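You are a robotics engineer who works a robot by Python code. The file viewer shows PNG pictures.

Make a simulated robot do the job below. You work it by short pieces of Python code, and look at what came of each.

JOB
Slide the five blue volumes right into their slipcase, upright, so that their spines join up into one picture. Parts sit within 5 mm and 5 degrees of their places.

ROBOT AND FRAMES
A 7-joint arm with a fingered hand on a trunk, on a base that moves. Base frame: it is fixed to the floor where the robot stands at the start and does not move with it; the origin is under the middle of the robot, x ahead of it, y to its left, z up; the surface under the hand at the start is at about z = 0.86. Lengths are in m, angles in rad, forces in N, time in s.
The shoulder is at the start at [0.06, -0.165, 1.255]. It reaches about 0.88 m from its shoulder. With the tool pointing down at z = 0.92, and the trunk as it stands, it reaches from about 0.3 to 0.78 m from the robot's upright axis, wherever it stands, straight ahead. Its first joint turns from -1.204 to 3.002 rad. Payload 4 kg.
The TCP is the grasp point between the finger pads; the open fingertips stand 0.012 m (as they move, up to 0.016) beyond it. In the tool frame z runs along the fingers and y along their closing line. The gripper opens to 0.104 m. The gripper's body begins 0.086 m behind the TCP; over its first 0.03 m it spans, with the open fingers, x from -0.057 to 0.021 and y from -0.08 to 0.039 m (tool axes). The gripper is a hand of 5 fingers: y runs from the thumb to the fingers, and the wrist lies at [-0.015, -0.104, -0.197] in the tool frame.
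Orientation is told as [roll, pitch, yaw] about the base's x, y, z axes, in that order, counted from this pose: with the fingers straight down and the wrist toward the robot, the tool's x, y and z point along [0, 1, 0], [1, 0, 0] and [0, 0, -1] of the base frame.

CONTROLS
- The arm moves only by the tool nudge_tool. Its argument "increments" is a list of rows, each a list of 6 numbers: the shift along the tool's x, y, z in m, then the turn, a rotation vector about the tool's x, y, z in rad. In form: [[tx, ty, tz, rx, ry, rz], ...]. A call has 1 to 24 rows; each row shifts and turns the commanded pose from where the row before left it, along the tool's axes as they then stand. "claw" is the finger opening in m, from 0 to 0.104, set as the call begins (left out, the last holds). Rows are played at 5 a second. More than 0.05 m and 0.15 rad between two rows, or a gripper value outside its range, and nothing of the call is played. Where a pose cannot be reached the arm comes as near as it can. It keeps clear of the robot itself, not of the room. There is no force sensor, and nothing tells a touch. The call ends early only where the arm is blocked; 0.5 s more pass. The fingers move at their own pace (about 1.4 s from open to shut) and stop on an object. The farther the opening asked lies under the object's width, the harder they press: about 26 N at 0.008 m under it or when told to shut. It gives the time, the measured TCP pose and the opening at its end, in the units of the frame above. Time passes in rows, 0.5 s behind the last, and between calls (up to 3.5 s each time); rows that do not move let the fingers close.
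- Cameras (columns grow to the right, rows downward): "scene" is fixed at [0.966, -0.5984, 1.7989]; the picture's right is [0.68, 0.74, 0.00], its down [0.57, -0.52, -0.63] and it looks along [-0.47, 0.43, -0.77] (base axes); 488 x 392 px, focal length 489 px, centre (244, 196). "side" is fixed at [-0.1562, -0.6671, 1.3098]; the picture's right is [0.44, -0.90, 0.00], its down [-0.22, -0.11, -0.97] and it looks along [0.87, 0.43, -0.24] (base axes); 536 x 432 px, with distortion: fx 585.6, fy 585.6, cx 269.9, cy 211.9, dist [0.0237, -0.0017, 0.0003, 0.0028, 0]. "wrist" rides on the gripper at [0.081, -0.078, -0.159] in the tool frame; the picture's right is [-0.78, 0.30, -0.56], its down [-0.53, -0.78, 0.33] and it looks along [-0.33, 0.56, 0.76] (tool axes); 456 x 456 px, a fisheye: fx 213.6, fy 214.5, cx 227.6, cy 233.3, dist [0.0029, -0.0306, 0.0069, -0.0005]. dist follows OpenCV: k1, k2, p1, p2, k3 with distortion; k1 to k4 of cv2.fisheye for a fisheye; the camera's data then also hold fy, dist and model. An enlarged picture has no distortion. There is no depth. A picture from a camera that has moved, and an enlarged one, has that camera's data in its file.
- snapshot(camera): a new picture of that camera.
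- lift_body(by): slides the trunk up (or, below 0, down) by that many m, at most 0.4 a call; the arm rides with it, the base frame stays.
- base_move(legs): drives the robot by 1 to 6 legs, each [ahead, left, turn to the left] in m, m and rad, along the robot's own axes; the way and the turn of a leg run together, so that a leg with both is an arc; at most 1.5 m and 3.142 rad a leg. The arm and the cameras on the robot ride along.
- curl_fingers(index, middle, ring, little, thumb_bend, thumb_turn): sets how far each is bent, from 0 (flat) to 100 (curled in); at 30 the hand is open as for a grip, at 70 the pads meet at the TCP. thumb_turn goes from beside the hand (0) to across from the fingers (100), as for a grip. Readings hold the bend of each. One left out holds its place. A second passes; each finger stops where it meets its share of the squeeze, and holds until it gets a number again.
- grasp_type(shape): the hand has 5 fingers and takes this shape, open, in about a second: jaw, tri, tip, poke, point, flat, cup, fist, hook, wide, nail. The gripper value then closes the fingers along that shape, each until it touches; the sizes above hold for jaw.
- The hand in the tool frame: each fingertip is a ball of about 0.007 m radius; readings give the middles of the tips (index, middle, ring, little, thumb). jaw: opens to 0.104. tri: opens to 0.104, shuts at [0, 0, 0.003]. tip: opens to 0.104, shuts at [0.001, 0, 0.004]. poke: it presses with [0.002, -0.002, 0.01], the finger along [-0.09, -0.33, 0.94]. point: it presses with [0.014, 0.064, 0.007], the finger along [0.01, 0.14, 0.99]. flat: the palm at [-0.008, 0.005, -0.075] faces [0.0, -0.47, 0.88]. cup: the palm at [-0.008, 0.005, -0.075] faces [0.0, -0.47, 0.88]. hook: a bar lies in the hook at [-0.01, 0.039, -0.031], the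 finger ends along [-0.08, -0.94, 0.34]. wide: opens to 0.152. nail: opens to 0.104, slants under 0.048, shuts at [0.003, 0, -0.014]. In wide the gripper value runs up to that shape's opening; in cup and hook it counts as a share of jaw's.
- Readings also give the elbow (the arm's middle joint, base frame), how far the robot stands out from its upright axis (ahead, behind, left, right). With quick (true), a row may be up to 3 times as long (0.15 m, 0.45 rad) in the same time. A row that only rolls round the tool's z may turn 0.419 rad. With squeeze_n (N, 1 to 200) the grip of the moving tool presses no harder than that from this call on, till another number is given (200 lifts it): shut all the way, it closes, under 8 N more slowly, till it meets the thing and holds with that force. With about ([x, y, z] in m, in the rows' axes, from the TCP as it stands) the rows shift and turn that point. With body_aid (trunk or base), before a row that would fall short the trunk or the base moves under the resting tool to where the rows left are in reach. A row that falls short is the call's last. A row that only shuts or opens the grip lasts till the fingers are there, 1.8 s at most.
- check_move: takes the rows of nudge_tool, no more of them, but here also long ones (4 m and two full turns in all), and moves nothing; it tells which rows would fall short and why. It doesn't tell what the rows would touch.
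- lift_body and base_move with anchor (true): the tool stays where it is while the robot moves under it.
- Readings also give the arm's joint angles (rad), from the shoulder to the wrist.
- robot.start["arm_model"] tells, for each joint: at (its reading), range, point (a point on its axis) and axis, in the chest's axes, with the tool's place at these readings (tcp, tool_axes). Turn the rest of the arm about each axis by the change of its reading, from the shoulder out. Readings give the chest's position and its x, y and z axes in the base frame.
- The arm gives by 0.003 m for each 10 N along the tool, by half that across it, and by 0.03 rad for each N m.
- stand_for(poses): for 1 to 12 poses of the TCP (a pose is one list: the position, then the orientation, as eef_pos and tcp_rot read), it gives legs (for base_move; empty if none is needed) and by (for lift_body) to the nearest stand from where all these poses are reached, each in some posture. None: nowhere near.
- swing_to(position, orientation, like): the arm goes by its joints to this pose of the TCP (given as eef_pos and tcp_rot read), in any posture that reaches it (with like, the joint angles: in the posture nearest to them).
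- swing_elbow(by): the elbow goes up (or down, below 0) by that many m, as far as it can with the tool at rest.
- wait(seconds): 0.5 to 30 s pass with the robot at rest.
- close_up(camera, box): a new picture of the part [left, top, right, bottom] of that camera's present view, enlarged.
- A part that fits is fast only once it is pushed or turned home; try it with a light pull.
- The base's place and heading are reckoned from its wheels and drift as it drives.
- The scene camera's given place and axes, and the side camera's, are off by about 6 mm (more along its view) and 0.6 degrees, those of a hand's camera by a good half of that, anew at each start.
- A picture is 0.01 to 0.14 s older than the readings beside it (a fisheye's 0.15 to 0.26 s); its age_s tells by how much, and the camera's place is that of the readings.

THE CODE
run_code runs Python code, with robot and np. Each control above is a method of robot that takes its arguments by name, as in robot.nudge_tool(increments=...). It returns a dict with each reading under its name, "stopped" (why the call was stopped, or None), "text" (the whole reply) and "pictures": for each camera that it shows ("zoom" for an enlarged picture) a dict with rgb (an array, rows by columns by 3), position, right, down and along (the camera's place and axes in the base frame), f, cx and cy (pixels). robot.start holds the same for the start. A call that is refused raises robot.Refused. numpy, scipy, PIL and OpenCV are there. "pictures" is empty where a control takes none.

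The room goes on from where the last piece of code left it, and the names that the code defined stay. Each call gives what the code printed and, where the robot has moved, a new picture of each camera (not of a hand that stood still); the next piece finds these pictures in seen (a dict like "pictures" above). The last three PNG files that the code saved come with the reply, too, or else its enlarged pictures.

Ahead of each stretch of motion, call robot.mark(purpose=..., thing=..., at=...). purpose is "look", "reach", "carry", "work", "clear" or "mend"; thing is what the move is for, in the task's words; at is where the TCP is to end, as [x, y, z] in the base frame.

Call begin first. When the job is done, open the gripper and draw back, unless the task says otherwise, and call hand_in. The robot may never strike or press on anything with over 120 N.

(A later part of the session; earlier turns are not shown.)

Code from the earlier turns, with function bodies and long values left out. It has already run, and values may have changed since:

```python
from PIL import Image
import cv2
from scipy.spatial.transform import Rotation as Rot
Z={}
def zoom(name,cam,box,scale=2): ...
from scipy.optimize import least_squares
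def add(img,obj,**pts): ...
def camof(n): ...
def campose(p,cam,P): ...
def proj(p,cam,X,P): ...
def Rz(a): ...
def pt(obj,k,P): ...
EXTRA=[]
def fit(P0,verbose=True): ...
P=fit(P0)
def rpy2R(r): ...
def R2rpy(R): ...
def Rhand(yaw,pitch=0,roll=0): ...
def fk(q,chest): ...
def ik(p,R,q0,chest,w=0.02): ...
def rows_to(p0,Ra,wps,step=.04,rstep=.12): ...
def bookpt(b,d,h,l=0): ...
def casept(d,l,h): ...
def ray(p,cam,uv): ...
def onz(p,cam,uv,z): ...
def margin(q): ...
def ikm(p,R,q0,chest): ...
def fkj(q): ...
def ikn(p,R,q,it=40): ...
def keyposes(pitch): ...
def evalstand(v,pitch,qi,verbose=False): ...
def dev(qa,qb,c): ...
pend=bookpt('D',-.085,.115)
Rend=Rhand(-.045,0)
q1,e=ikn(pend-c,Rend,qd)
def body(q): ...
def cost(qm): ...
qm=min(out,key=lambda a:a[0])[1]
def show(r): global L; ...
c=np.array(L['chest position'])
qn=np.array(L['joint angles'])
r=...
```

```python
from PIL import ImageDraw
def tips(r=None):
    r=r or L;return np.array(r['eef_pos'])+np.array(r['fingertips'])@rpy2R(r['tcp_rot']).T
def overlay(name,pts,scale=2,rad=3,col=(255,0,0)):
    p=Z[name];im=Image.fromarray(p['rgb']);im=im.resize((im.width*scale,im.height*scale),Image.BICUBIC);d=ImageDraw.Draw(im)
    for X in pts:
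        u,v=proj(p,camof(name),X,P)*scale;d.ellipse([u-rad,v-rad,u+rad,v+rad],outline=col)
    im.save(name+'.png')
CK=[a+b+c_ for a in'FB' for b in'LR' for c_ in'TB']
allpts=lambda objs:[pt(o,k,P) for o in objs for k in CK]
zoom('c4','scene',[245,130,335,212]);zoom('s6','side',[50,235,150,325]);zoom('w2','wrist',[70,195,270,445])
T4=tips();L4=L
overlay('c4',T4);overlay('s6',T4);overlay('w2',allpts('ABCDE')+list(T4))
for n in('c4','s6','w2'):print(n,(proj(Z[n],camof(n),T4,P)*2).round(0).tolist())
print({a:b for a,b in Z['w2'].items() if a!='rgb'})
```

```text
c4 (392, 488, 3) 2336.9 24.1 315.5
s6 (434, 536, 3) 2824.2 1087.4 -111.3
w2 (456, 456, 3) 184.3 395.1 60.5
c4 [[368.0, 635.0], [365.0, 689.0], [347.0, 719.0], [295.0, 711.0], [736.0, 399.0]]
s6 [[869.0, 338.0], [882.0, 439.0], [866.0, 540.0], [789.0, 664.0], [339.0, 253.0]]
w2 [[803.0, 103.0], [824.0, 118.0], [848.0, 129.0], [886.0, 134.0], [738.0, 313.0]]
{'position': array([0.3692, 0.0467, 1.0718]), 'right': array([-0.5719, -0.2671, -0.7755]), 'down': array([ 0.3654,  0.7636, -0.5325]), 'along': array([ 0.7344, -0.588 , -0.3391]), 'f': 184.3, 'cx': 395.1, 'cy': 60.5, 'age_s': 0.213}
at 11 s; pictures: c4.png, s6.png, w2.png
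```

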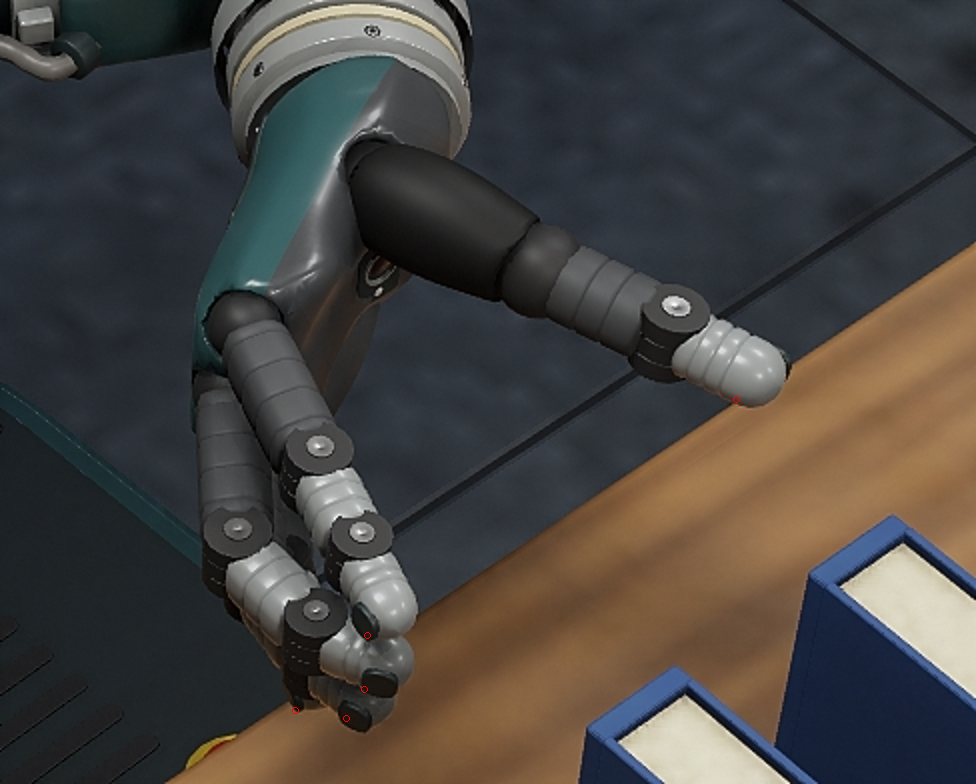

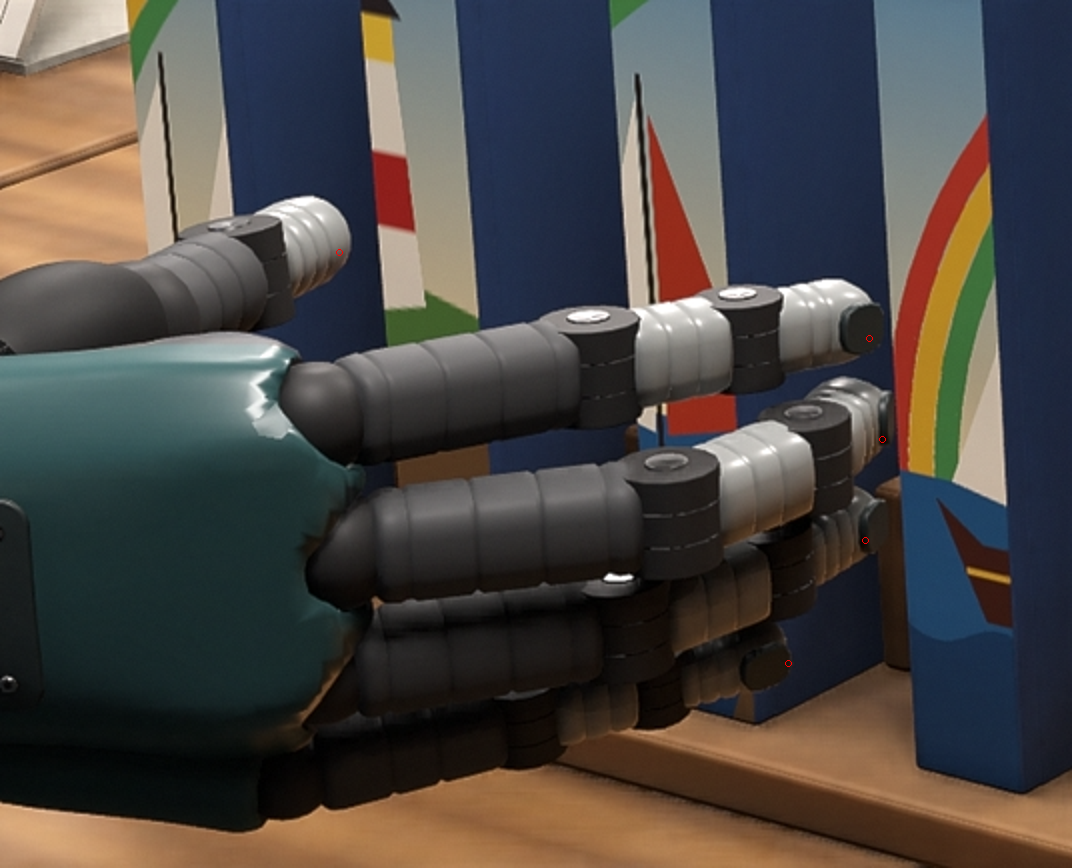

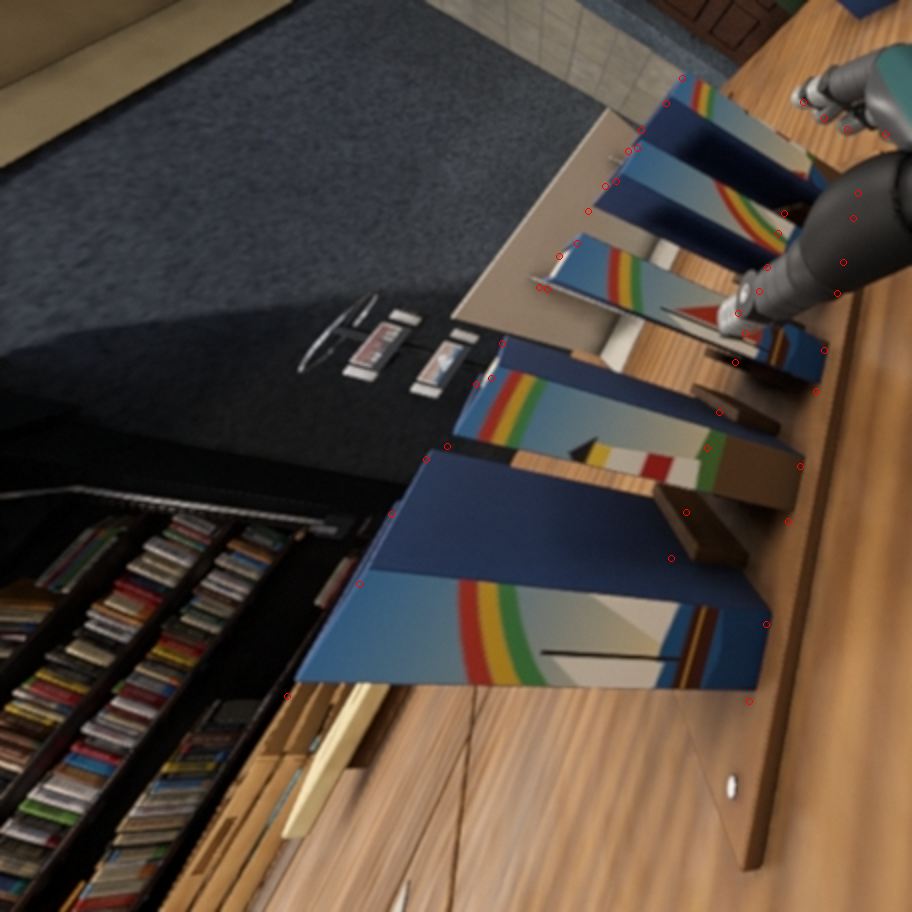

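```python
zoom('w3','wrist',[115,195,255,335]);zoom('w4','wrist',[212,82,312,182]);zoom('w5','wrist',[85,280,255,420])
```

```text
w3 (456, 456, 3) 582.5 374.3 117.6
w4 (456, 456, 3) 667.0 84.2 618.7
w5 (456, 456, 3) 196.1 420.4 35.3
at 11 s; pictures: w3.png, w4.png, w5.png
```

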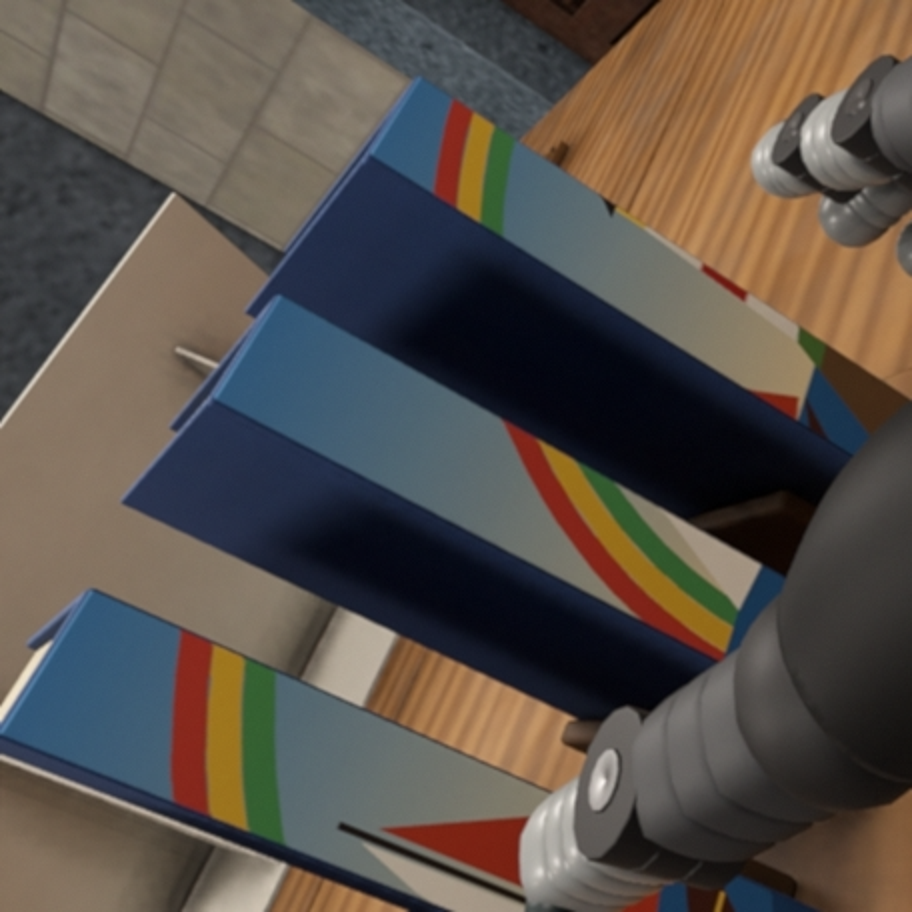

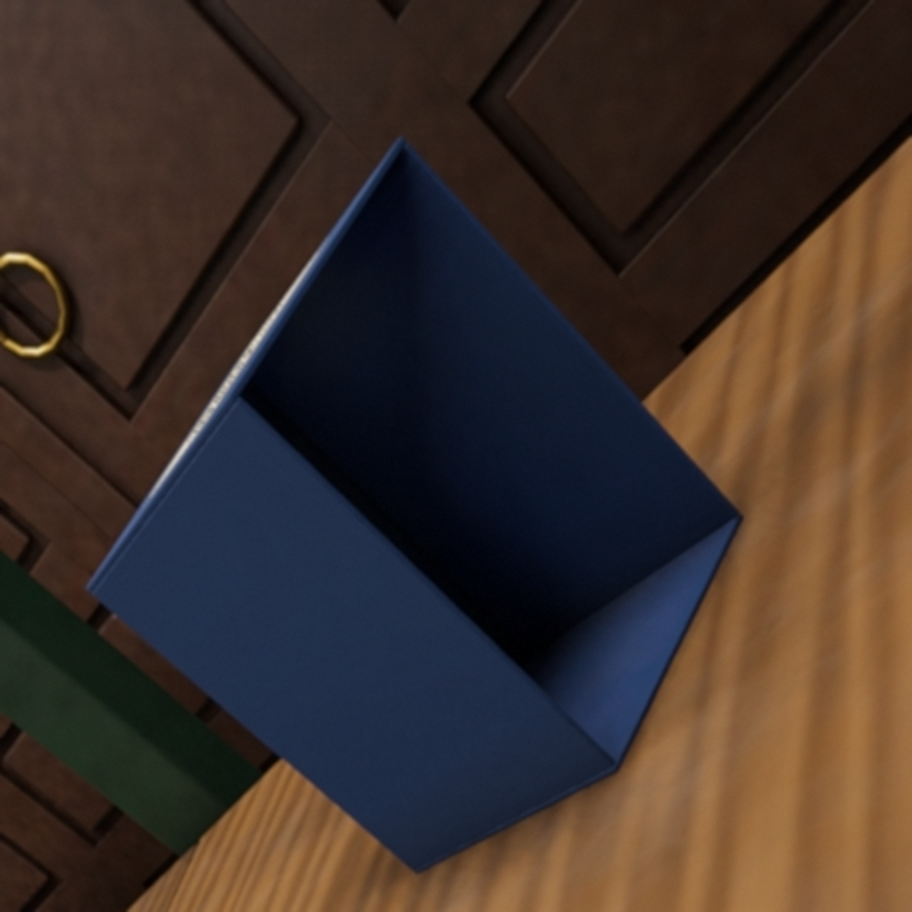

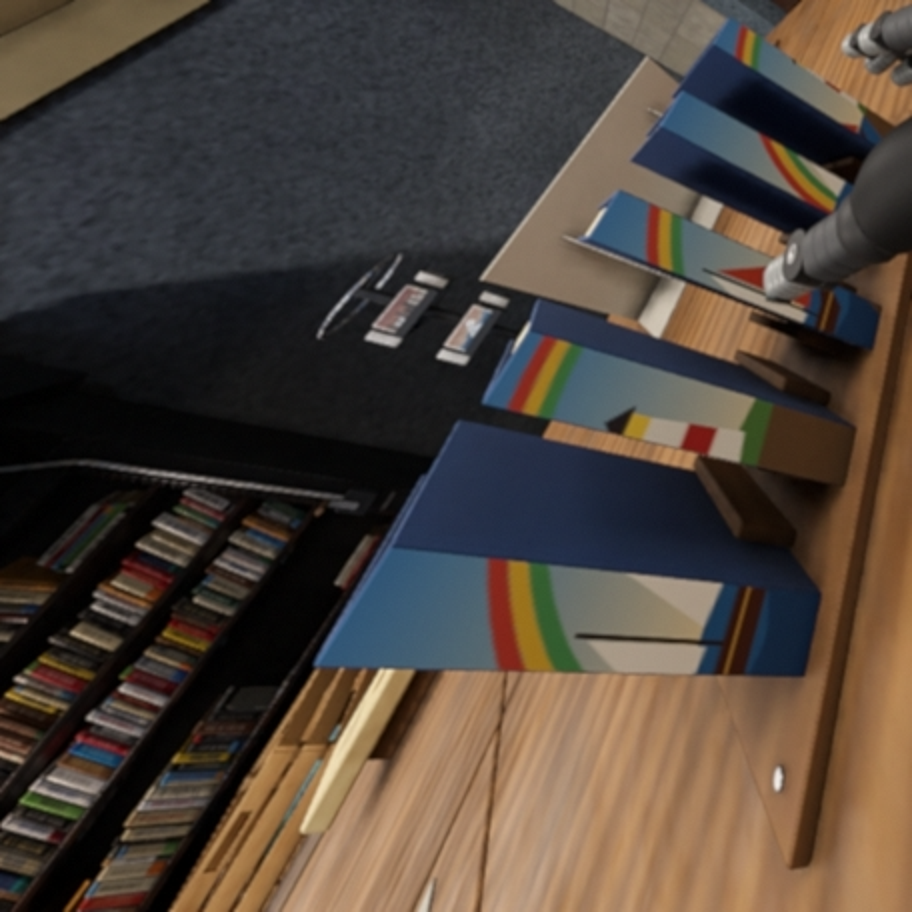

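```python
add('w3','E',FRT=(418,78),FLT=(370,153),BLT=(247,313));add('w3','D',FRT=(277,294),FLT=(214,397),BLT=(122,501),BRT=(171,429));add('w3','C',FRT=(90,589),BRT=(27,644))
add('w4','case',FRT=(402,137),FLT=(238,392),BLT=(86,588),BLB=(419,873),FLB=(618,770),FRB=(743,517))
add('w5','A',FLT=(314,665),FRT=(393,547),BRT=(458,421),FLB=(804,676),FRB=(820,593));add('w5','B',FLT=(482,402),BRT=(537,299),FLB=(842,485),FRB=(854,428));add('w5','C',FLB=(871,349),FRB=(879,307));add('w5','screw',FL=(778,778))
Z['w1']['old']=True;Z['w1']['shot']='sh0'
for n in('w2','w3','w4','w5'): Z[n]['shot']='sh1'
def campose(p,cam,P):
    if '_R' not in p:
        U,_,Vt=np.linalg.svd(np.array([p['right'],p['down'],p['along']]).T);p['_R']=U@Vt
    R=p['_R'];d=P[cam]
    if p.get('shot') in P: d=d+P[p['shot']]
    c=p['position']+R@d[:3];R=R@cv2.Rodrigues(np.array(d[3:]))[0]
    if cam!='wrist' or p.get('old'):
        o=P['odo'];A=Rz(o[2]);c=A@c+[o[0],o[1],0];R=A@R
    return c,R
def Rz(a): c_,s_=np.cos(a),np.sin(a);return np.array([[c_,-s_,0],[s_,c_,0],[0,0,1.]])
P['odo']=np.zeros(3);P['sh0']=np.zeros(6);P['sh1']=np.zeros(6)
shs=np.array([.0005]*3+[.002]*3)
EXTRA[:]=[lambda P:P['odo']/[.005,.005,.008],lambda P:P['sh0']/shs,lambda P:P['sh1']/shs,
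 lambda P:((proj(Z['c4'],'scene',T4[[0,4]],P)*2-[[385,608],[755,373]])/7).ravel(),
 lambda P:((proj(Z['s6'],'side',T4[[0,4]],P)*2-[[848,312],[318,228]])/9).ravel()]
P=fit(P)
print(EXTRA[3](P)*7,EXTRA[4](P)*9)
# index finger joints and thumb joint in the tool frame
def tri(*rays):
    A=np.zeros((3,3));b=np.zeros(3)
    for c_,d in rays: M=np.eye(3)-np.outer(d,d);A+=M;b+=M@c_
    return np.linalg.solve(A,b)
def rr(n,u,v): return ray(Z[n],camof(n),(u/2,v/2))
Rm=rpy2R(L4['tcp_rot']);pm=np.array(L4['eef_pos'])
for nm,a,b in[('iMCP',(243,318),(325,405)),('iPIP',(320,446),(589,316)),('iDIP',(362,532),(737,293)),('mPIP',(237,527),(666,461)),('mDIP',(316,609),(804,411)),('tIP',(676,306),(226,226)),('itip',(385,608),(848,312)),('ttip',(755,373),(318,228))]:
    print(nm,(Rm.T@(tri(rr('c4',*a),rr('s6',*b))-pm)).round(4))
```

```text
scene [-0.0046  0.003   0.0005  0.0053  0.0026 -0.0026] [0.0022 0.0015 0.0039 0.001  0.0016 0.0017]
side [ 0.0013  0.0056  0.0006 -0.0024  0.0011 -0.0032] [0.0024 0.0012 0.0038 0.0009 0.0021 0.0007]
wrist [ 0.0016  0.0017  0.0043  0.0043 -0.0045  0.0032] [0.0008 0.0011 0.0013 0.0021 0.0019 0.0018]
bdim [0.1239 0.0246 0.1837] [0.0005 0.0001 0.0007]
zb [0.8731] [0.0011]
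zt [0.861] [0.0011]
case [ 0.5555 -0.4961 -0.3883] [0.0016 0.0019 0.0031]
cdim [0.1291 0.1365 0.1916] [0.0006 0.0006 0.0008]
label [ 0.0599  0.1     0.0632 -0.0001] [0.0004 0.0004 0.0003 0.0002]
screw [ 0.6736  0.0126 -0.0463  0.1199  0.3361  0.8738] [0.0009 0.0011 0.0032 0.0006 0.0013 0.0011]
A [ 0.618   0.1432 -0.0462] [0.0009 0.0013 0.0036]
B [ 0.6148  0.0793 -0.048 ] [0.0008 0.0011 0.0036]
C [ 0.6119  0.0152 -0.044 ] [0.0008 0.001  0.0034]
D [ 0.6089 -0.049  -0.0437] [0.0008 0.001  0.0033]
E [ 0.6059 -0.113  -0.0445] [0.0009 0.001  0.0035]
odo [-0.0012 -0.002  -0.0002] [0.0016 0.0022 0.0033]
sh0 [-0.     -0.0001 -0.      0.0012 -0.001   0.0003] [0.0005 0.0005 0.0005 0.0019 0.0017 0.0017]
sh1 [ 0.0001  0.0001  0.0001 -0.0001 -0.0001  0.0005] [0.0005 0.0005 0.0005 0.0018 0.0017 0.0016]
rms 0.5644461144613235
('w3', 'D', 'BRT') [ 0.3 -2.7]
('w3', 'C', 'BRT') [ 1.2 -1.5]
('w4', 'case', 'FLT') [-3.1  1.4]
[ 2.46837254  7.16660603 -0.33312147  6.39614853] [-4.88671508  2.38726641 -3.03305657  2.50492488]
iMCP [ 0.0123  0.0288 -0.0798]
iPIP [ 0.0155  0.0428 -0.0374]
iDIP [ 0.0135  0.0514 -0.0136]
mPIP [-0.0031  0.0623 -0.0428]
mDIP [-0.004   0.0642 -0.0137]
tIP [ 0.009  -0.0551 -0.0208]
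itip [0.0071 0.0591 0.0026]
ttip [ 0.0016 -0.0592  0.0022]
at 11 s; pictures: none, as the robot has not moved
```

```python
from scipy.spatial.transform import Slerp
def cur(r=None):
    r=r or L;return np.array(r['eef_pos']),rpy2R(r['tcp_rot'])
def play(rows,**kw):
    out=None
    for i in range(0,len(rows),24):
        out=robot.nudge_tool(increments=rows[i:i+24],**(kw if i==0 else {k:v for k,v in kw.items() if k!='claw'}));show(out)
        if out['stopped']: break
    return out
def go(wps,**kw):
    p,R=cur();return play(rows_to(p,R,wps),**kw)
RB=Rhand(-.045)
robot.mark(purpose='reach',thing='first volume (rainbow foot)',at=bookpt('D',.03,.095).tolist())
r=go([(bookpt('D',-.018,.095,.001),RB,.012)],claw=.042)
print(r['text']);print(bookpt('D',-.018,.095,.001))
zoom('c5','scene',[265,150,355,232]);zoom('s7','side',[85,235,185,325])
```

```text
stop None t 12.6 pos [ 0.5918 -0.0498  0.9671] gap 0.043 q [ 0.35  0.56 -0.92  1.76  2.17  1.56  0.04] elbow [0.1854, -0.1704, 0.9813] base [0.0109, 0.1577, -0.001] chest [0.013, 0.157, 1.2551]
   ypr [-0.0472 -0.0072  0.    ] bend [53.0, 54.0, 53.0, 53.0, 53.0, 100.0]
t: 12.6
eef_pos: [0.5918, -0.0498, 0.9671]
tcp_rot: [1.578, 0.0, -1.618]
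finger_gap: 0.043
shape: jaw
bend: [53.0, 54.0, 53.0, 53.0, 53.0, 100.0]
fingertips: [[0.0064, 0.0285, 0.0045], [-0.0111, 0.0279, 0.0041], [-0.027, 0.0289, -0.0001], [-0.0428, 0.031, -0.012], [-0.0001, -0.03, 0.0034]]
joint angles: [0.349, 0.557, -0.925, 1.758, 2.171, 1.564, 0.04]
elbow: [0.1854, -0.1704, 0.9813]
joints allow a turn about the tool's z of: [1.222, -3.316]
trunk travel left (down, up): [-0.75, 0.16]
robot x, y, heading: [0.0109, 0.1577, -0.001]
stands out: [0.597, 0.24, 0.24, 0.412]
chest position: [0.013, 0.157, 1.2551]
chest axes: [[1.0, 0.0021, -0.0019], [-0.0021, 1.0, 0.0023], [0.0019, -0.0023, 1.0]]
[ 0.59093769 -0.04722008  0.96810242]
c5 (392, 488, 3) 2336.9 -71.5 219.9
s7 (434, 536, 3) 2824.2 918.8 -111.3
at 13 s; pictures: scene, wrist, side, c5.png, s7.png
```

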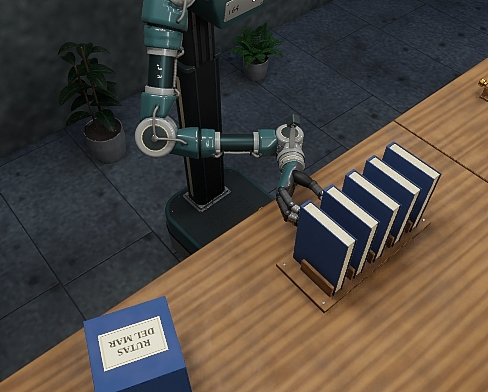

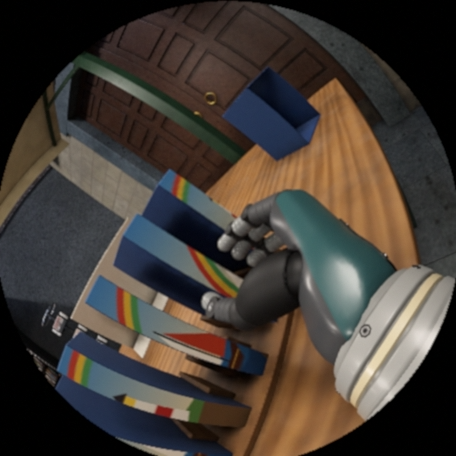

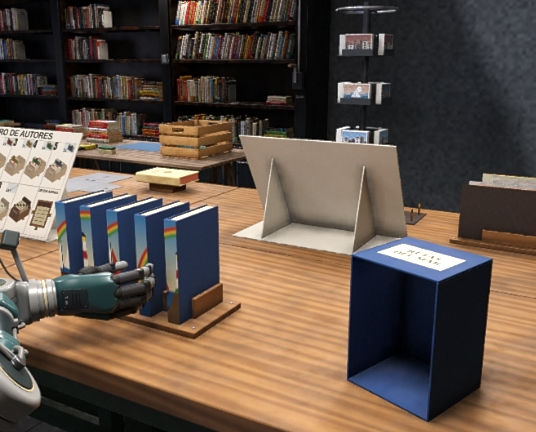

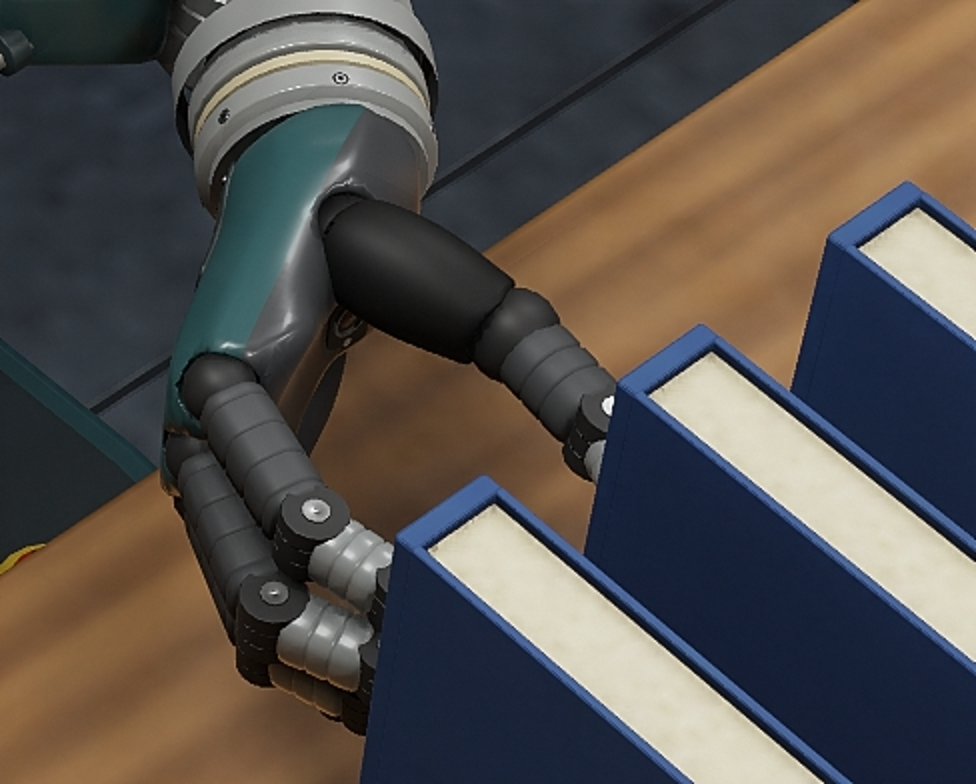

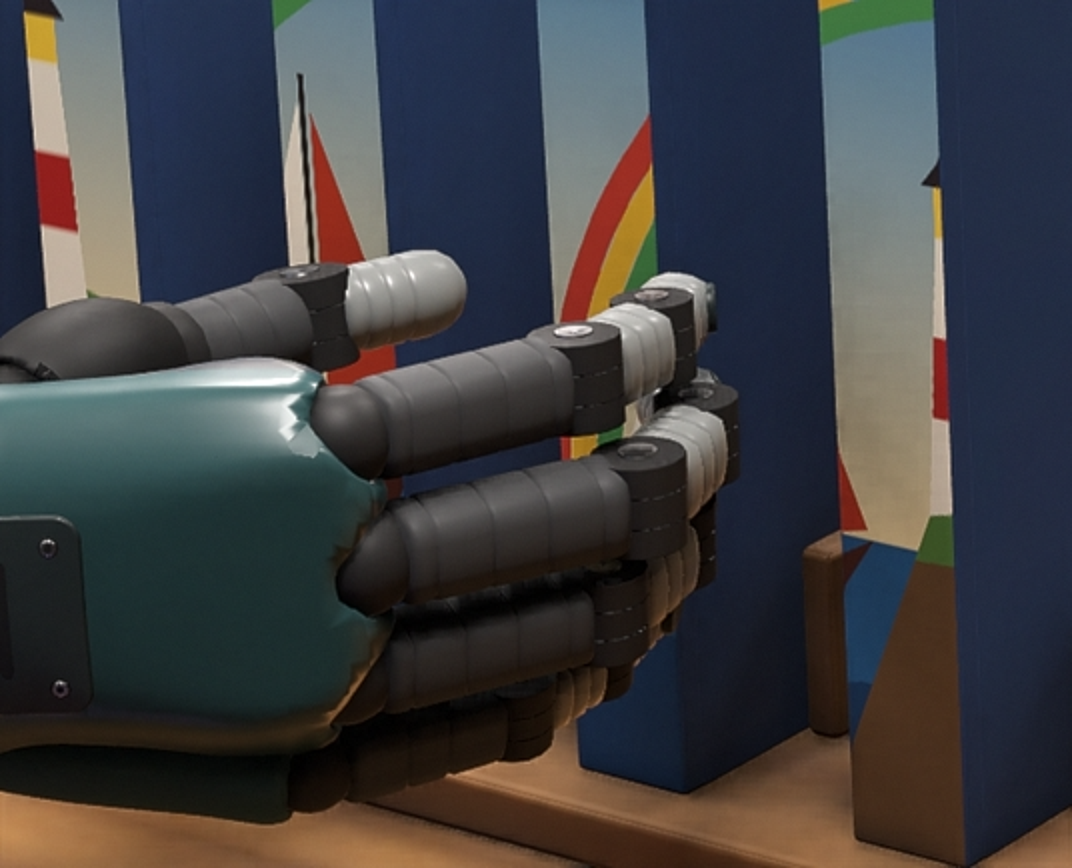

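```python
pm,Rm=cur()
for nm,a,b in[('iPIP',(315,510),(573,330)),('mPIP',(274,593),(637,450)),('tIP',(609,406),(299,272))]:
    print(nm,(Rm.T@(tri(rr('c5',*a),rr('s7',*b))-pm)).round(4))
print('E corner',Rm.T@(pt('E','FLT',P)-pm),'D',Rm.T@(pt('D','FRT',P)-pm),Rm.T@(pt('D','FLT',P)-pm))
# commanded pose so far
p4,R4=cur(L4);rows=rows_to(p4,R4,[(bookpt('D',-.018,.095,.001),RB,.012)])
def apply(p,R,rows):
    p=p.copy()
    for w in rows: p=p+R@np.array(w[:3]);R=R@Rot.from_rotvec(w[3:]).as_matrix()
    return p,R
CMD=apply(pend,Rend,rows)
ypr=lambda R:Rot.from_matrix(R@Rhand(0).T).as_euler('ZYX')
print(CMD[0],ypr(CMD[1]))
zoom('w6','wrist',[100,160,300,360]);overlay('w6',allpts('CDE')+list(tips()))
```

```text
iPIP [ 0.0175  0.0384 -0.0371]
mPIP [-0.0021  0.05   -0.0361]
tIP [ 0.0094 -0.0395 -0.0205]
E corner [0.0896174  0.05011729 0.01771999] D [0.08961748 0.01071604 0.01770975] [ 0.0896181  -0.0139156   0.01762297]
[ 0.59160804 -0.04890282  0.9674754 ] [-0.04479633 -0.00379572 -0.00300077]
w6 (456, 456, 3) 375.6 303.5 154.9
at 13 s; pictures: w6.png
```

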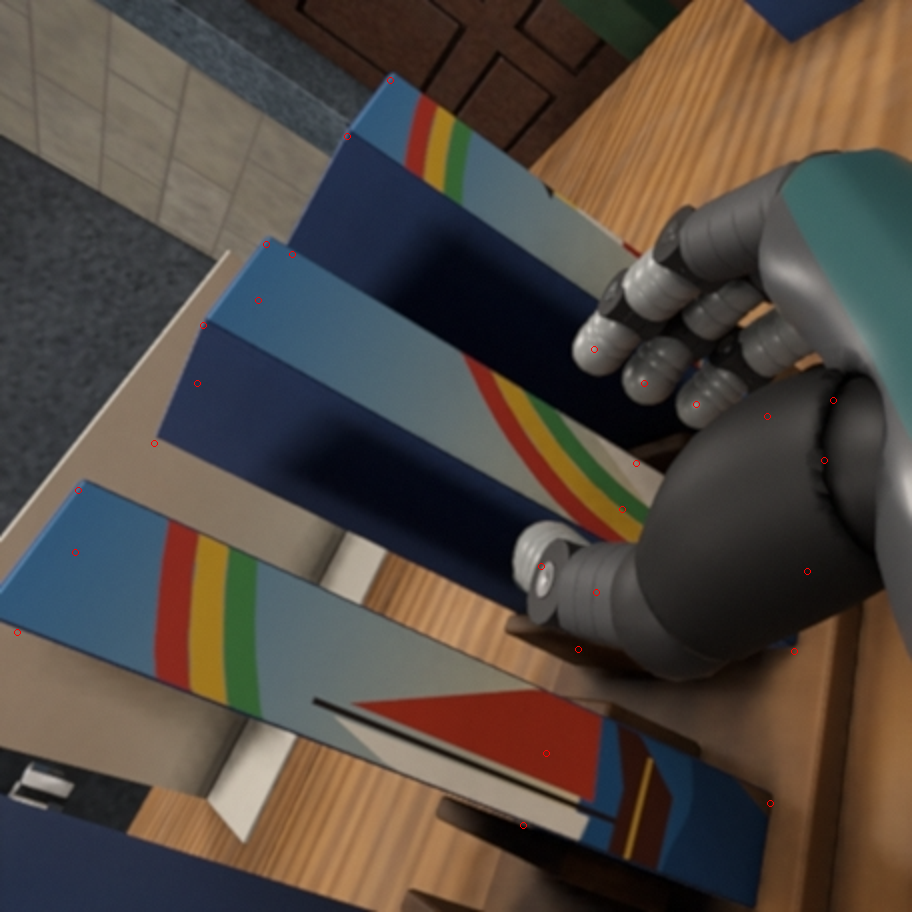

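```python
add('w6','D',FRT=(270,235),FLT=(207,318),BLT=(158,438));add('w6','C',FRT=(83,480),FRB=(771,795),FLB=(753,906));add('w6','E',FRT=(393,72),FLT=(350,129))
Z['w6']['shot']='sh2';P['sh2']=np.zeros(6);shs=np.array([.0008]*3+[.003]*3)
T5=tips();L5=L
def Mt(shot,img,P):
    # true tool pose of a shot: same correction as its camera got
    p=Z[img];R=p['_R'];d=P[shot];A=R@cv2.Rodrigues(np.array(d[3:]))[0]@R.T
    return lambda X:(np.asarray(X)-p['position'])@A.T+p['position']+R@d[:3]
campose(Z['w6'],'wrist',P)
EXTRA[3:]=[lambda P:((proj(Z['c4'],'scene',Mt('sh1','w3',P)(T4[[0,4]]),P)*2-[[385,608],[755,373]])/6).ravel(),
 lambda P:((proj(Z['s6'],'side',Mt('sh1','w3',P)(T4[[0,4]]),P)*2-[[848,312],[318,228]])/8).ravel(),
 lambda P:P['sh2']/shs,
 lambda P:((proj(Z['s7'],'side',Mt('sh2','w6',P)(T5[[4]]),P)*2-[[430,287]])/8).ravel(),
 lambda P:((proj(Z['w6'],'wrist',Mt('sh2','w6',P)(T5[[0,1]]),P)*2-[[600,347],[650,377]])/4).ravel()]
P=fit(P)
for e in EXTRA[3:]:print(e(P).round(1))
print('true tcp',Mt('sh2','w6',P)(pm),'cmd',CMD[0],'read',pm,'book line',bookpt('D',-.018,.095))
```

```text
scene [-0.0045  0.0026  0.0025  0.0052  0.0024 -0.0028] [0.0023 0.0014 0.0037 0.001  0.0017 0.0019]
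side [ 0.0008  0.0058  0.002  -0.0023  0.0008 -0.0032] [0.0024 0.0012 0.0035 0.0009 0.0023 0.0007]
wrist [ 0.0012  0.0025  0.0049  0.0032 -0.004   0.0026] [0.0006 0.0008 0.001  0.0023 0.0021 0.0019]
bdim [0.1236 0.0246 0.1834] [0.0005 0.0001 0.0007]
zb [0.8734] [0.001]
zt [0.8613] [0.0011]
case [ 0.5553 -0.4957 -0.3897] [0.0018 0.0018 0.0035]
cdim [0.1289 0.1363 0.1912] [0.0006 0.0005 0.0007]
label [ 0.0598  0.0998  0.0631 -0.0001] [0.0004 0.0004 0.0003 0.0002]
screw [ 0.6739  0.012  -0.0477  0.1197  0.3355  0.8741] [0.001  0.0011 0.0035 0.0006 0.0013 0.0011]
A [ 0.6184  0.1425 -0.0475] [0.001  0.0012 0.0039]
B [ 0.6152  0.0786 -0.0494] [0.0009 0.0011 0.0039]
C [ 0.6123  0.0146 -0.0455] [0.0009 0.001  0.0037]
D [ 0.6091 -0.0494 -0.0448] [0.0009 0.001  0.0036]
E [ 0.6061 -0.1133 -0.0458] [0.0009 0.001  0.0038]
odo [-0.0003 -0.0015 -0.0018] [0.0015 0.0022 0.0036]
sh0 [ 0.0001 -0.0002 -0.0003  0.0027 -0.0016  0.0008] [0.0008 0.0008 0.0008 0.0026 0.0022 0.0022]
sh1 [ 0.0002 -0.0004  0.0003  0.0021  0.0002  0.0016] [0.0006 0.0007 0.0006 0.0023 0.002  0.0019]
sh2 [-0.0002  0.0005 -0.0003 -0.0015 -0.0007 -0.0005] [0.0006 0.0007 0.0006 0.0025 0.0023 0.002 ]
rms 0.5577164002047866
('w3', 'D', 'BRT') [ 0.3 -2.7]
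('w3', 'C', 'BRT') [ 1.2 -1.6]
('w4', 'case', 'FLT') [-3.1  1.4]
[-0.3  1.1 -0.5  1. ]
[-0.5  0.4 -0.4  0.4]
[-0.2  0.6 -0.3 -0.5 -0.2 -0.2]
[-0.   0.5]
[-1.  -0.2 -1.1  0.8]
true tcp [ 0.59200807 -0.04895742  0.96701694] cmd [ 0.59160804 -0.04890282  0.9674754 ] read [ 0.5918 -0.0498  0.9671] book line [ 0.59113589 -0.04859881  0.96841684]
at 13 s; pictures: none, as the robot has not moved
```

```python
def go(wps,hold=0,**kw):
    global CMD
    rows=rows_to(CMD[0],CMD[1],wps)+[[0]*6]*hold
    r=play(rows,**kw)
    if r['stopped']: print(r['text']);CMD=cur(r)
    else: CMD=apply(CMD[0],CMD[1],rows)
    print('   cmd',CMD[0].round(4),ypr(CMD[1]).round(4))
    return r
r=go([(bookpt('D',.013,.095,.002),RB,.011),(bookpt('D',.025,.095,.0015),RB,.006)],claw=.036)
if not r['stopped']:
    r=go([],hold=1,claw=0.0);print(r['text'])
zoom('w7','wrist',[100,160,300,360]);overlay('w7',allpts('CDE')+list(tips()))
zoom('c6','scene',[290,150,410,310]);overlay('c6',allpts('CDE'))
```

```text
stop None t 14.9 pos [ 0.6341 -0.0489  0.9677] gap 0.0357 q [ 0.43  0.5  -0.9   1.63  2.21  1.49  0.03] elbow [0.2061, -0.1531, 0.9824] base [0.0109, 0.1577, -0.001] chest [0.0132, 0.1572, 1.2551]
   ypr [-0.0462  0.0008  0.003 ] bend [56.0, 57.0, 56.0, 56.0, 56.0, 100.0]
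   cmd [ 0.6342 -0.049   0.9684] [-0.045  0.     0.   ]
stop None t 16.0 pos [ 0.633  -0.0505  0.9673] gap 0.0235 q [ 0.43  0.5  -0.9   1.63  2.2   1.49  0.03] elbow [0.205, -0.1536, 0.9815] base [0.0109, 0.1577, -0.001] chest [0.0133, 0.1567, 1.2551]
   ypr [-0.0432  0.0028 -0.001 ] bend [62.0, 61.0, 61.0, 63.0, 62.0, 100.0]
   cmd [ 0.6342 -0.049   0.9684] [-0.045  0.     0.   ]
t: 16.0
eef_pos: [0.633, -0.0505, 0.9673]
tcp_rot: [1.568, -0.001, -1.614]
finger_gap: 0.0235
shape: jaw
bend: [62.0, 61.0, 61.0, 63.0, 62.0, 100.0]
fingertips: [[0.0062, 0.0183, 0.0029], [-0.0115, 0.0192, 0.0035], [-0.0277, 0.0192, 0.0011], [-0.0428, 0.0179, -0.0122], [-0.0002, -0.0172, 0.0033]]
joint angles: [0.426, 0.497, -0.895, 1.63, 2.204, 1.489, 0.031]
elbow: [0.205, -0.1536, 0.9815]
joints allow a turn about the tool's z of: [1.047, -3.316]
trunk travel left (down, up): [-0.75, 0.16]
robot x, y, heading: [0.0109, 0.1577, -0.001]
stands out: [0.639, 0.24, 0.24, 0.396]
chest position: [0.0133, 0.1567, 1.2551]
chest axes: [[1.0, 0.0018, -0.0022], [-0.0018, 1.0, 0.0025], [0.0022, -0.0025, 1.0]]
w7 (456, 456, 3) 375.6 303.5 154.9
c6 (392, 488, 3) 1197.7 -15.7 112.7
at 16 s; pictures: scene, wrist, side, w7.png, c6.png
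```

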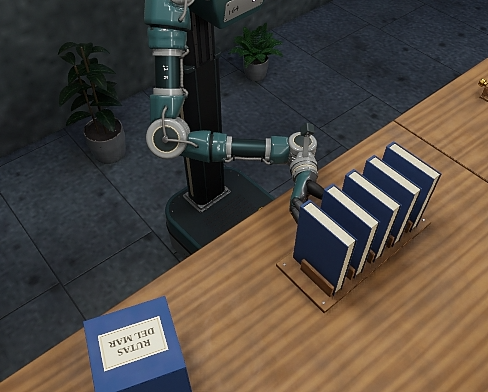

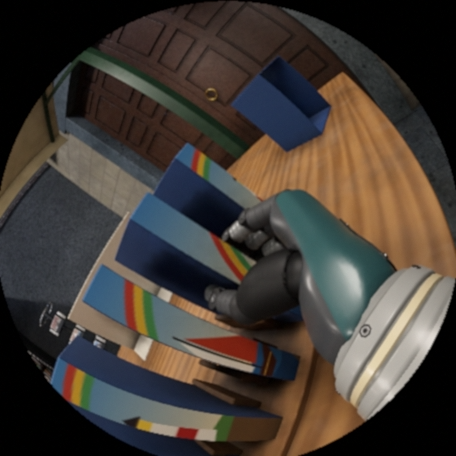

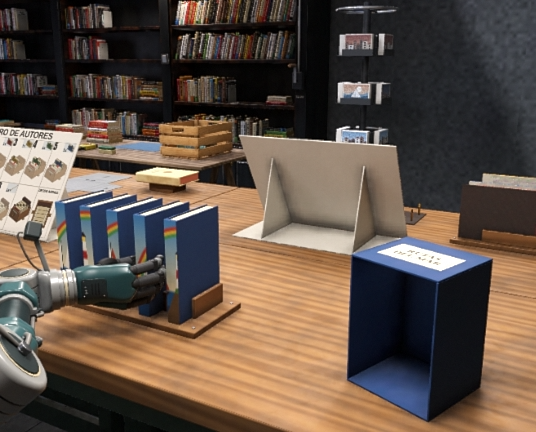

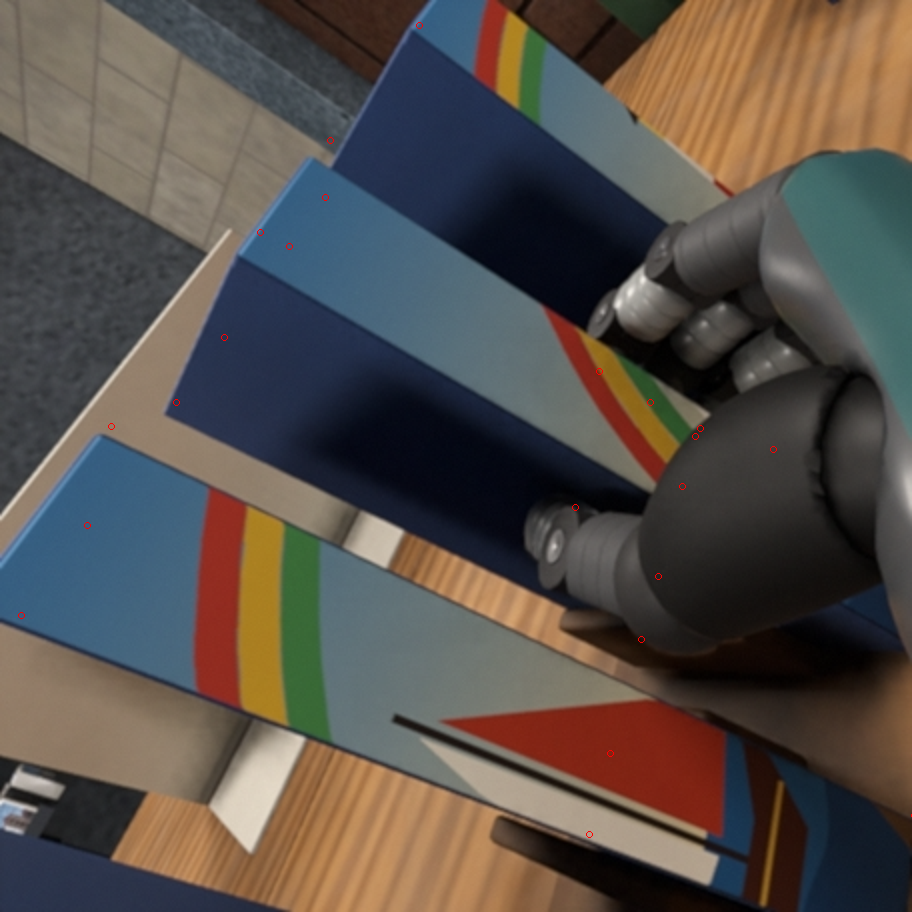

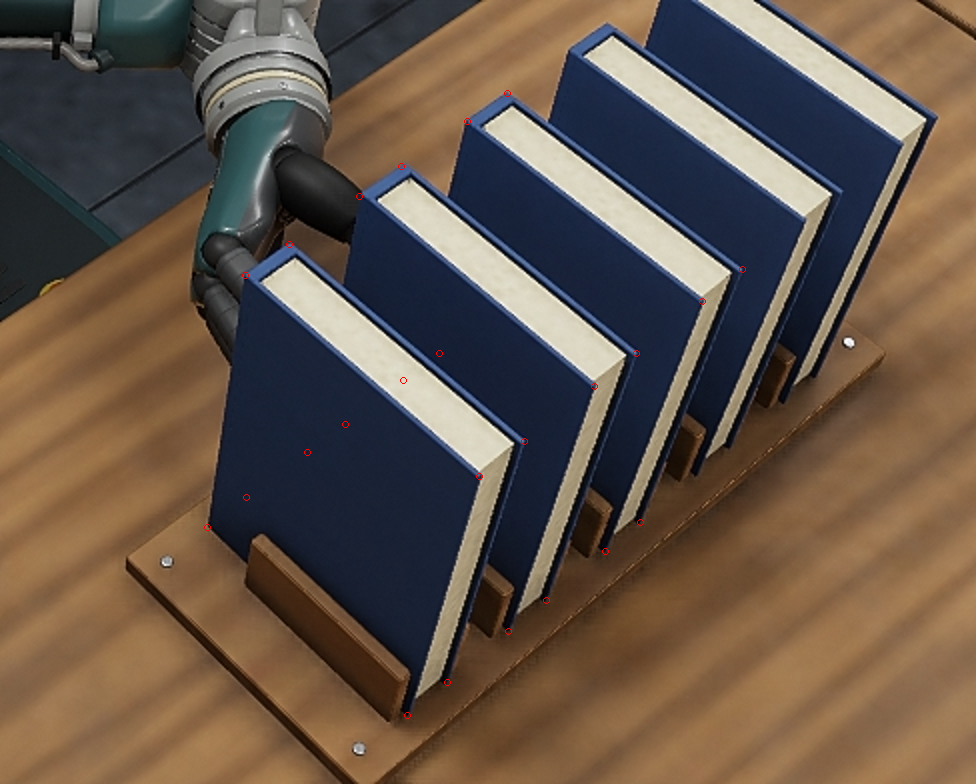

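```python
robot.mark(purpose='carry',thing='first volume (rainbow foot)',at=casept(-.017,.052,.1).tolist())
r=go([(bookpt('D',.023,.107,.001),RB,.006),(bookpt('D',-.115,.11,.001),RB,.022)])
print(r['fingertips'])
zoom('s8','side',[40,200,220,370]);zoom('c7','scene',[235,135,375,285])
```

```text
stop None t 18.5 pos [ 0.4923 -0.0452  0.9819] gap 0.0198 q [ 0.17  0.66 -0.96  2.06  2.08  1.73 -0.02] elbow [0.1282, -0.1972, 0.9801] base [0.0109, 0.1578, -0.001] chest [0.0125, 0.1567, 1.255]
   ypr [-0.0452  0.0078  0.003 ] bend [62.0, 62.0, 63.0, 65.0, 62.0, 100.0]
   cmd [ 0.4943 -0.0433  0.9834] [-0.045  0.     0.   ]
[[0.0051, 0.0175, 0.0035], [-0.0121, 0.0175, 0.0031], [-0.0265, 0.0165, -0.0001], [-0.0437, 0.016, -0.0119], [-0.0002, -0.0172, 0.0033]]
s8 (434, 536, 3) 1496.8 625.5 30.3
c7 (392, 488, 3) 1277.5 84.6 159.4
at 19 s; pictures: scene, wrist, side, s8.png, c7.png
```

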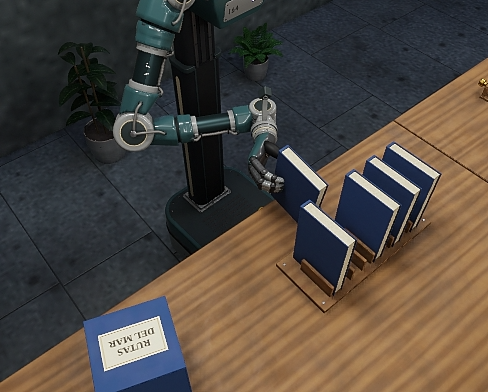

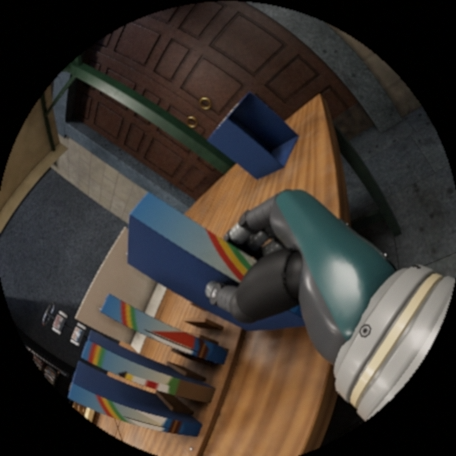

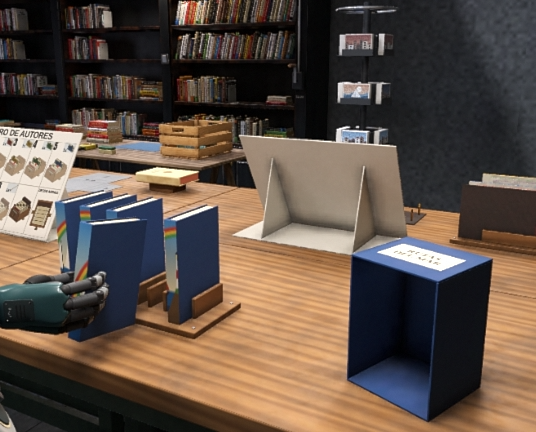

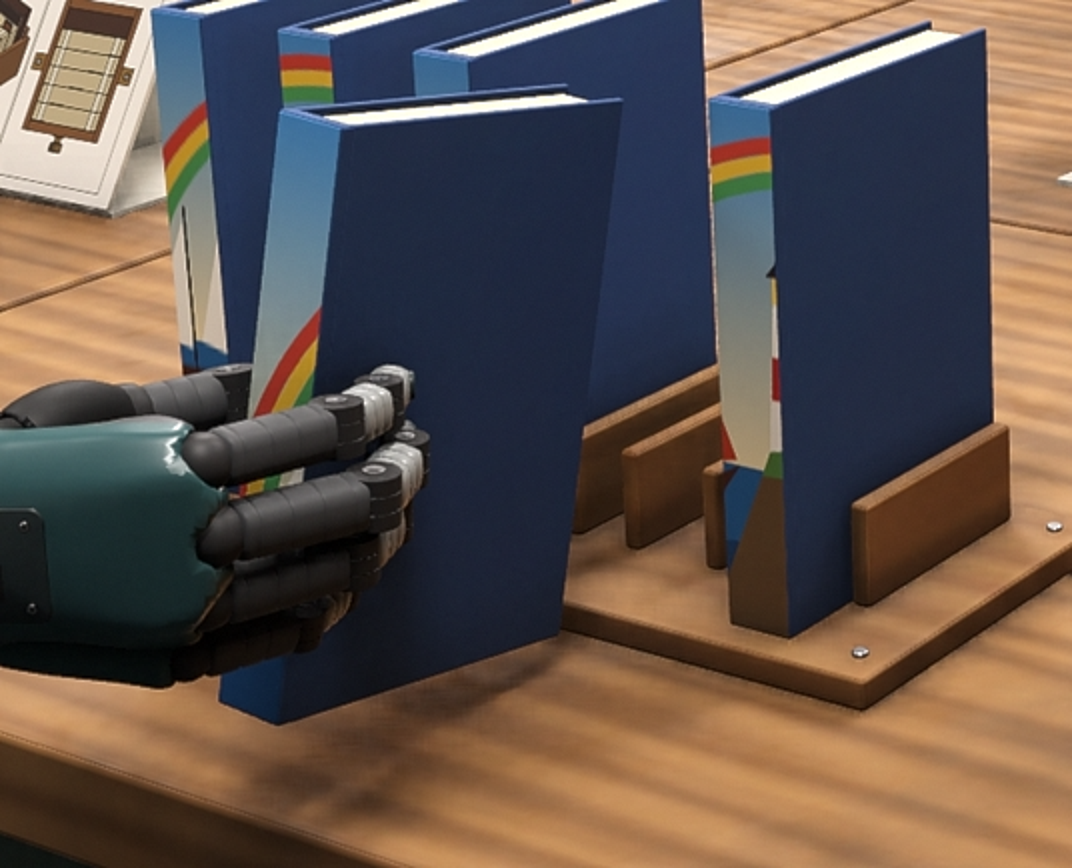

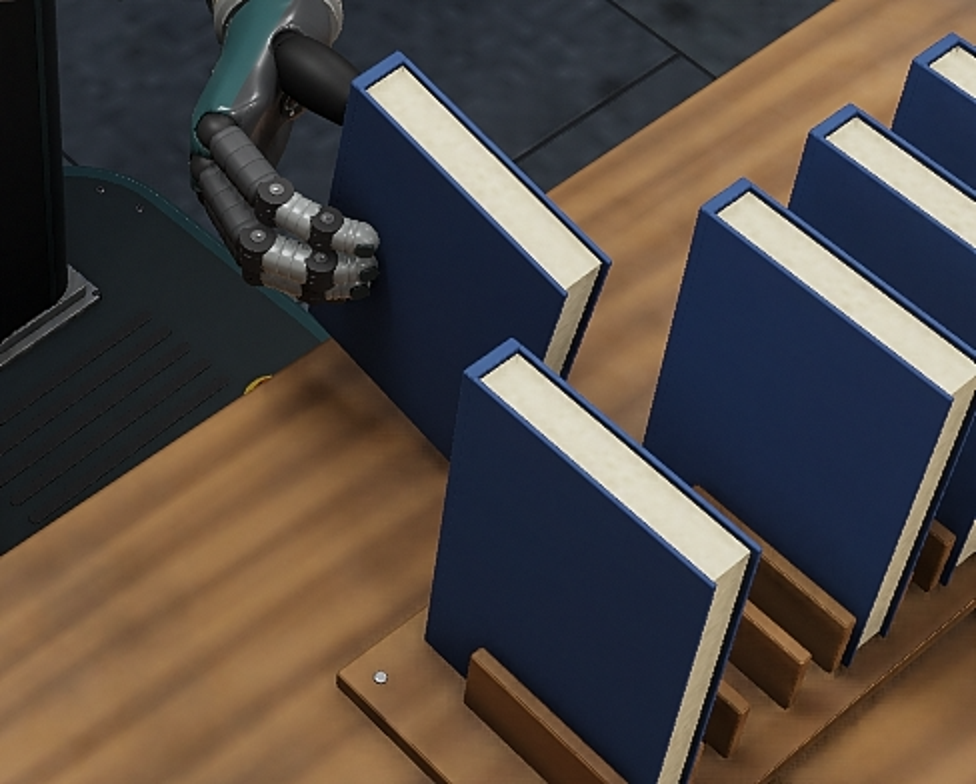

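```python
def bl(k):
    d=P['bdim'];return np.array([d[0]*(k[0]=='B'),d[1]*(.5 if k[1]=='L' else -.5),d[2]*(k[2]=='T')])
def fitbook(obs,guess,verbose=True):
    def res(v):
        R=Rot.from_euler('ZYX',v[3:]).as_matrix()
        return np.concatenate([proj(Z[n],camof(n),v[:3]+R@bl(k),P)*2-uv for n,d in obs.items() for k,uv in d.items()])
    s=least_squares(res,guess,x_scale=.01,loss='soft_l1',f_scale=2);v=s.x;R=Rot.from_euler('ZYX',v[3:]).as_matrix()
    if verbose:
        print('book',v.round(4),'rms',np.sqrt((s.fun**2).mean()).round(2),'max',np.abs(s.fun).max().round(1))
        print(' tcp in book',(R.T@(CMD[0]-v[:3])).round(4),'rel ypr',Rot.from_matrix(Rhand(0)@CMD[1].T@R).as_euler('ZYX').round(4))
    return v[:3],R
BK=fitbook({'s8':dict(FLT=(282,108),FRT=(341,126),BRT=(622,99),BLT=(566,86),BRB=(559,635),FRB=(278,725),FLB=(220,702)),'c7':dict(FRT=(353,82),FLT=(398,52),BRT=(564,295),BLT=(611,262))},[.47,-.04,.89,0,.1,0])
for k in CK: print(k,(BK[0]+BK[1]@bl(k)).round(4))
```

```text
book [ 0.4536 -0.0353  0.8935 -0.0509  0.1651  0.0686] rms 0.67 max 1.5
 tcp in book [0.0257 0.0007 0.0956] rel ypr [-0.0059  0.1651  0.0686]
FLT [ 0.4838 -0.0371  1.0748]
FLB [ 0.4544 -0.023   0.8943]
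FRT [ 0.4823 -0.0616  1.0731]
FRB [ 0.4529 -0.0475  0.8926]
BLT [ 0.6056 -0.0433  1.0545]
BLB [ 0.5762 -0.0292  0.874 ]
BRT [ 0.6041 -0.0678  1.0528]
BRB [ 0.5747 -0.0538  0.8723]
at 19 s; pictures: none, as the robot has not moved
```

```python
zoom('s9','side',[40,200,220,370]);zoom('w8','wrist',[110,170,330,390])
a=cv2.cvtColor(Z['s8']['rgb'],cv2.COLOR_RGB2GRAY).astype(float);b=cv2.cvtColor(Z['s9']['rgb'],cv2.COLOR_RGB2GRAY).astype(float)
print((np.abs(a-b)>25).sum())
```

```text
s9 (434, 536, 3) 1496.8 625.5 30.3
w8 (456, 456, 3) 308.5 248.8 115.4
0
at 19 s; pictures: s9.png, w8.png
```

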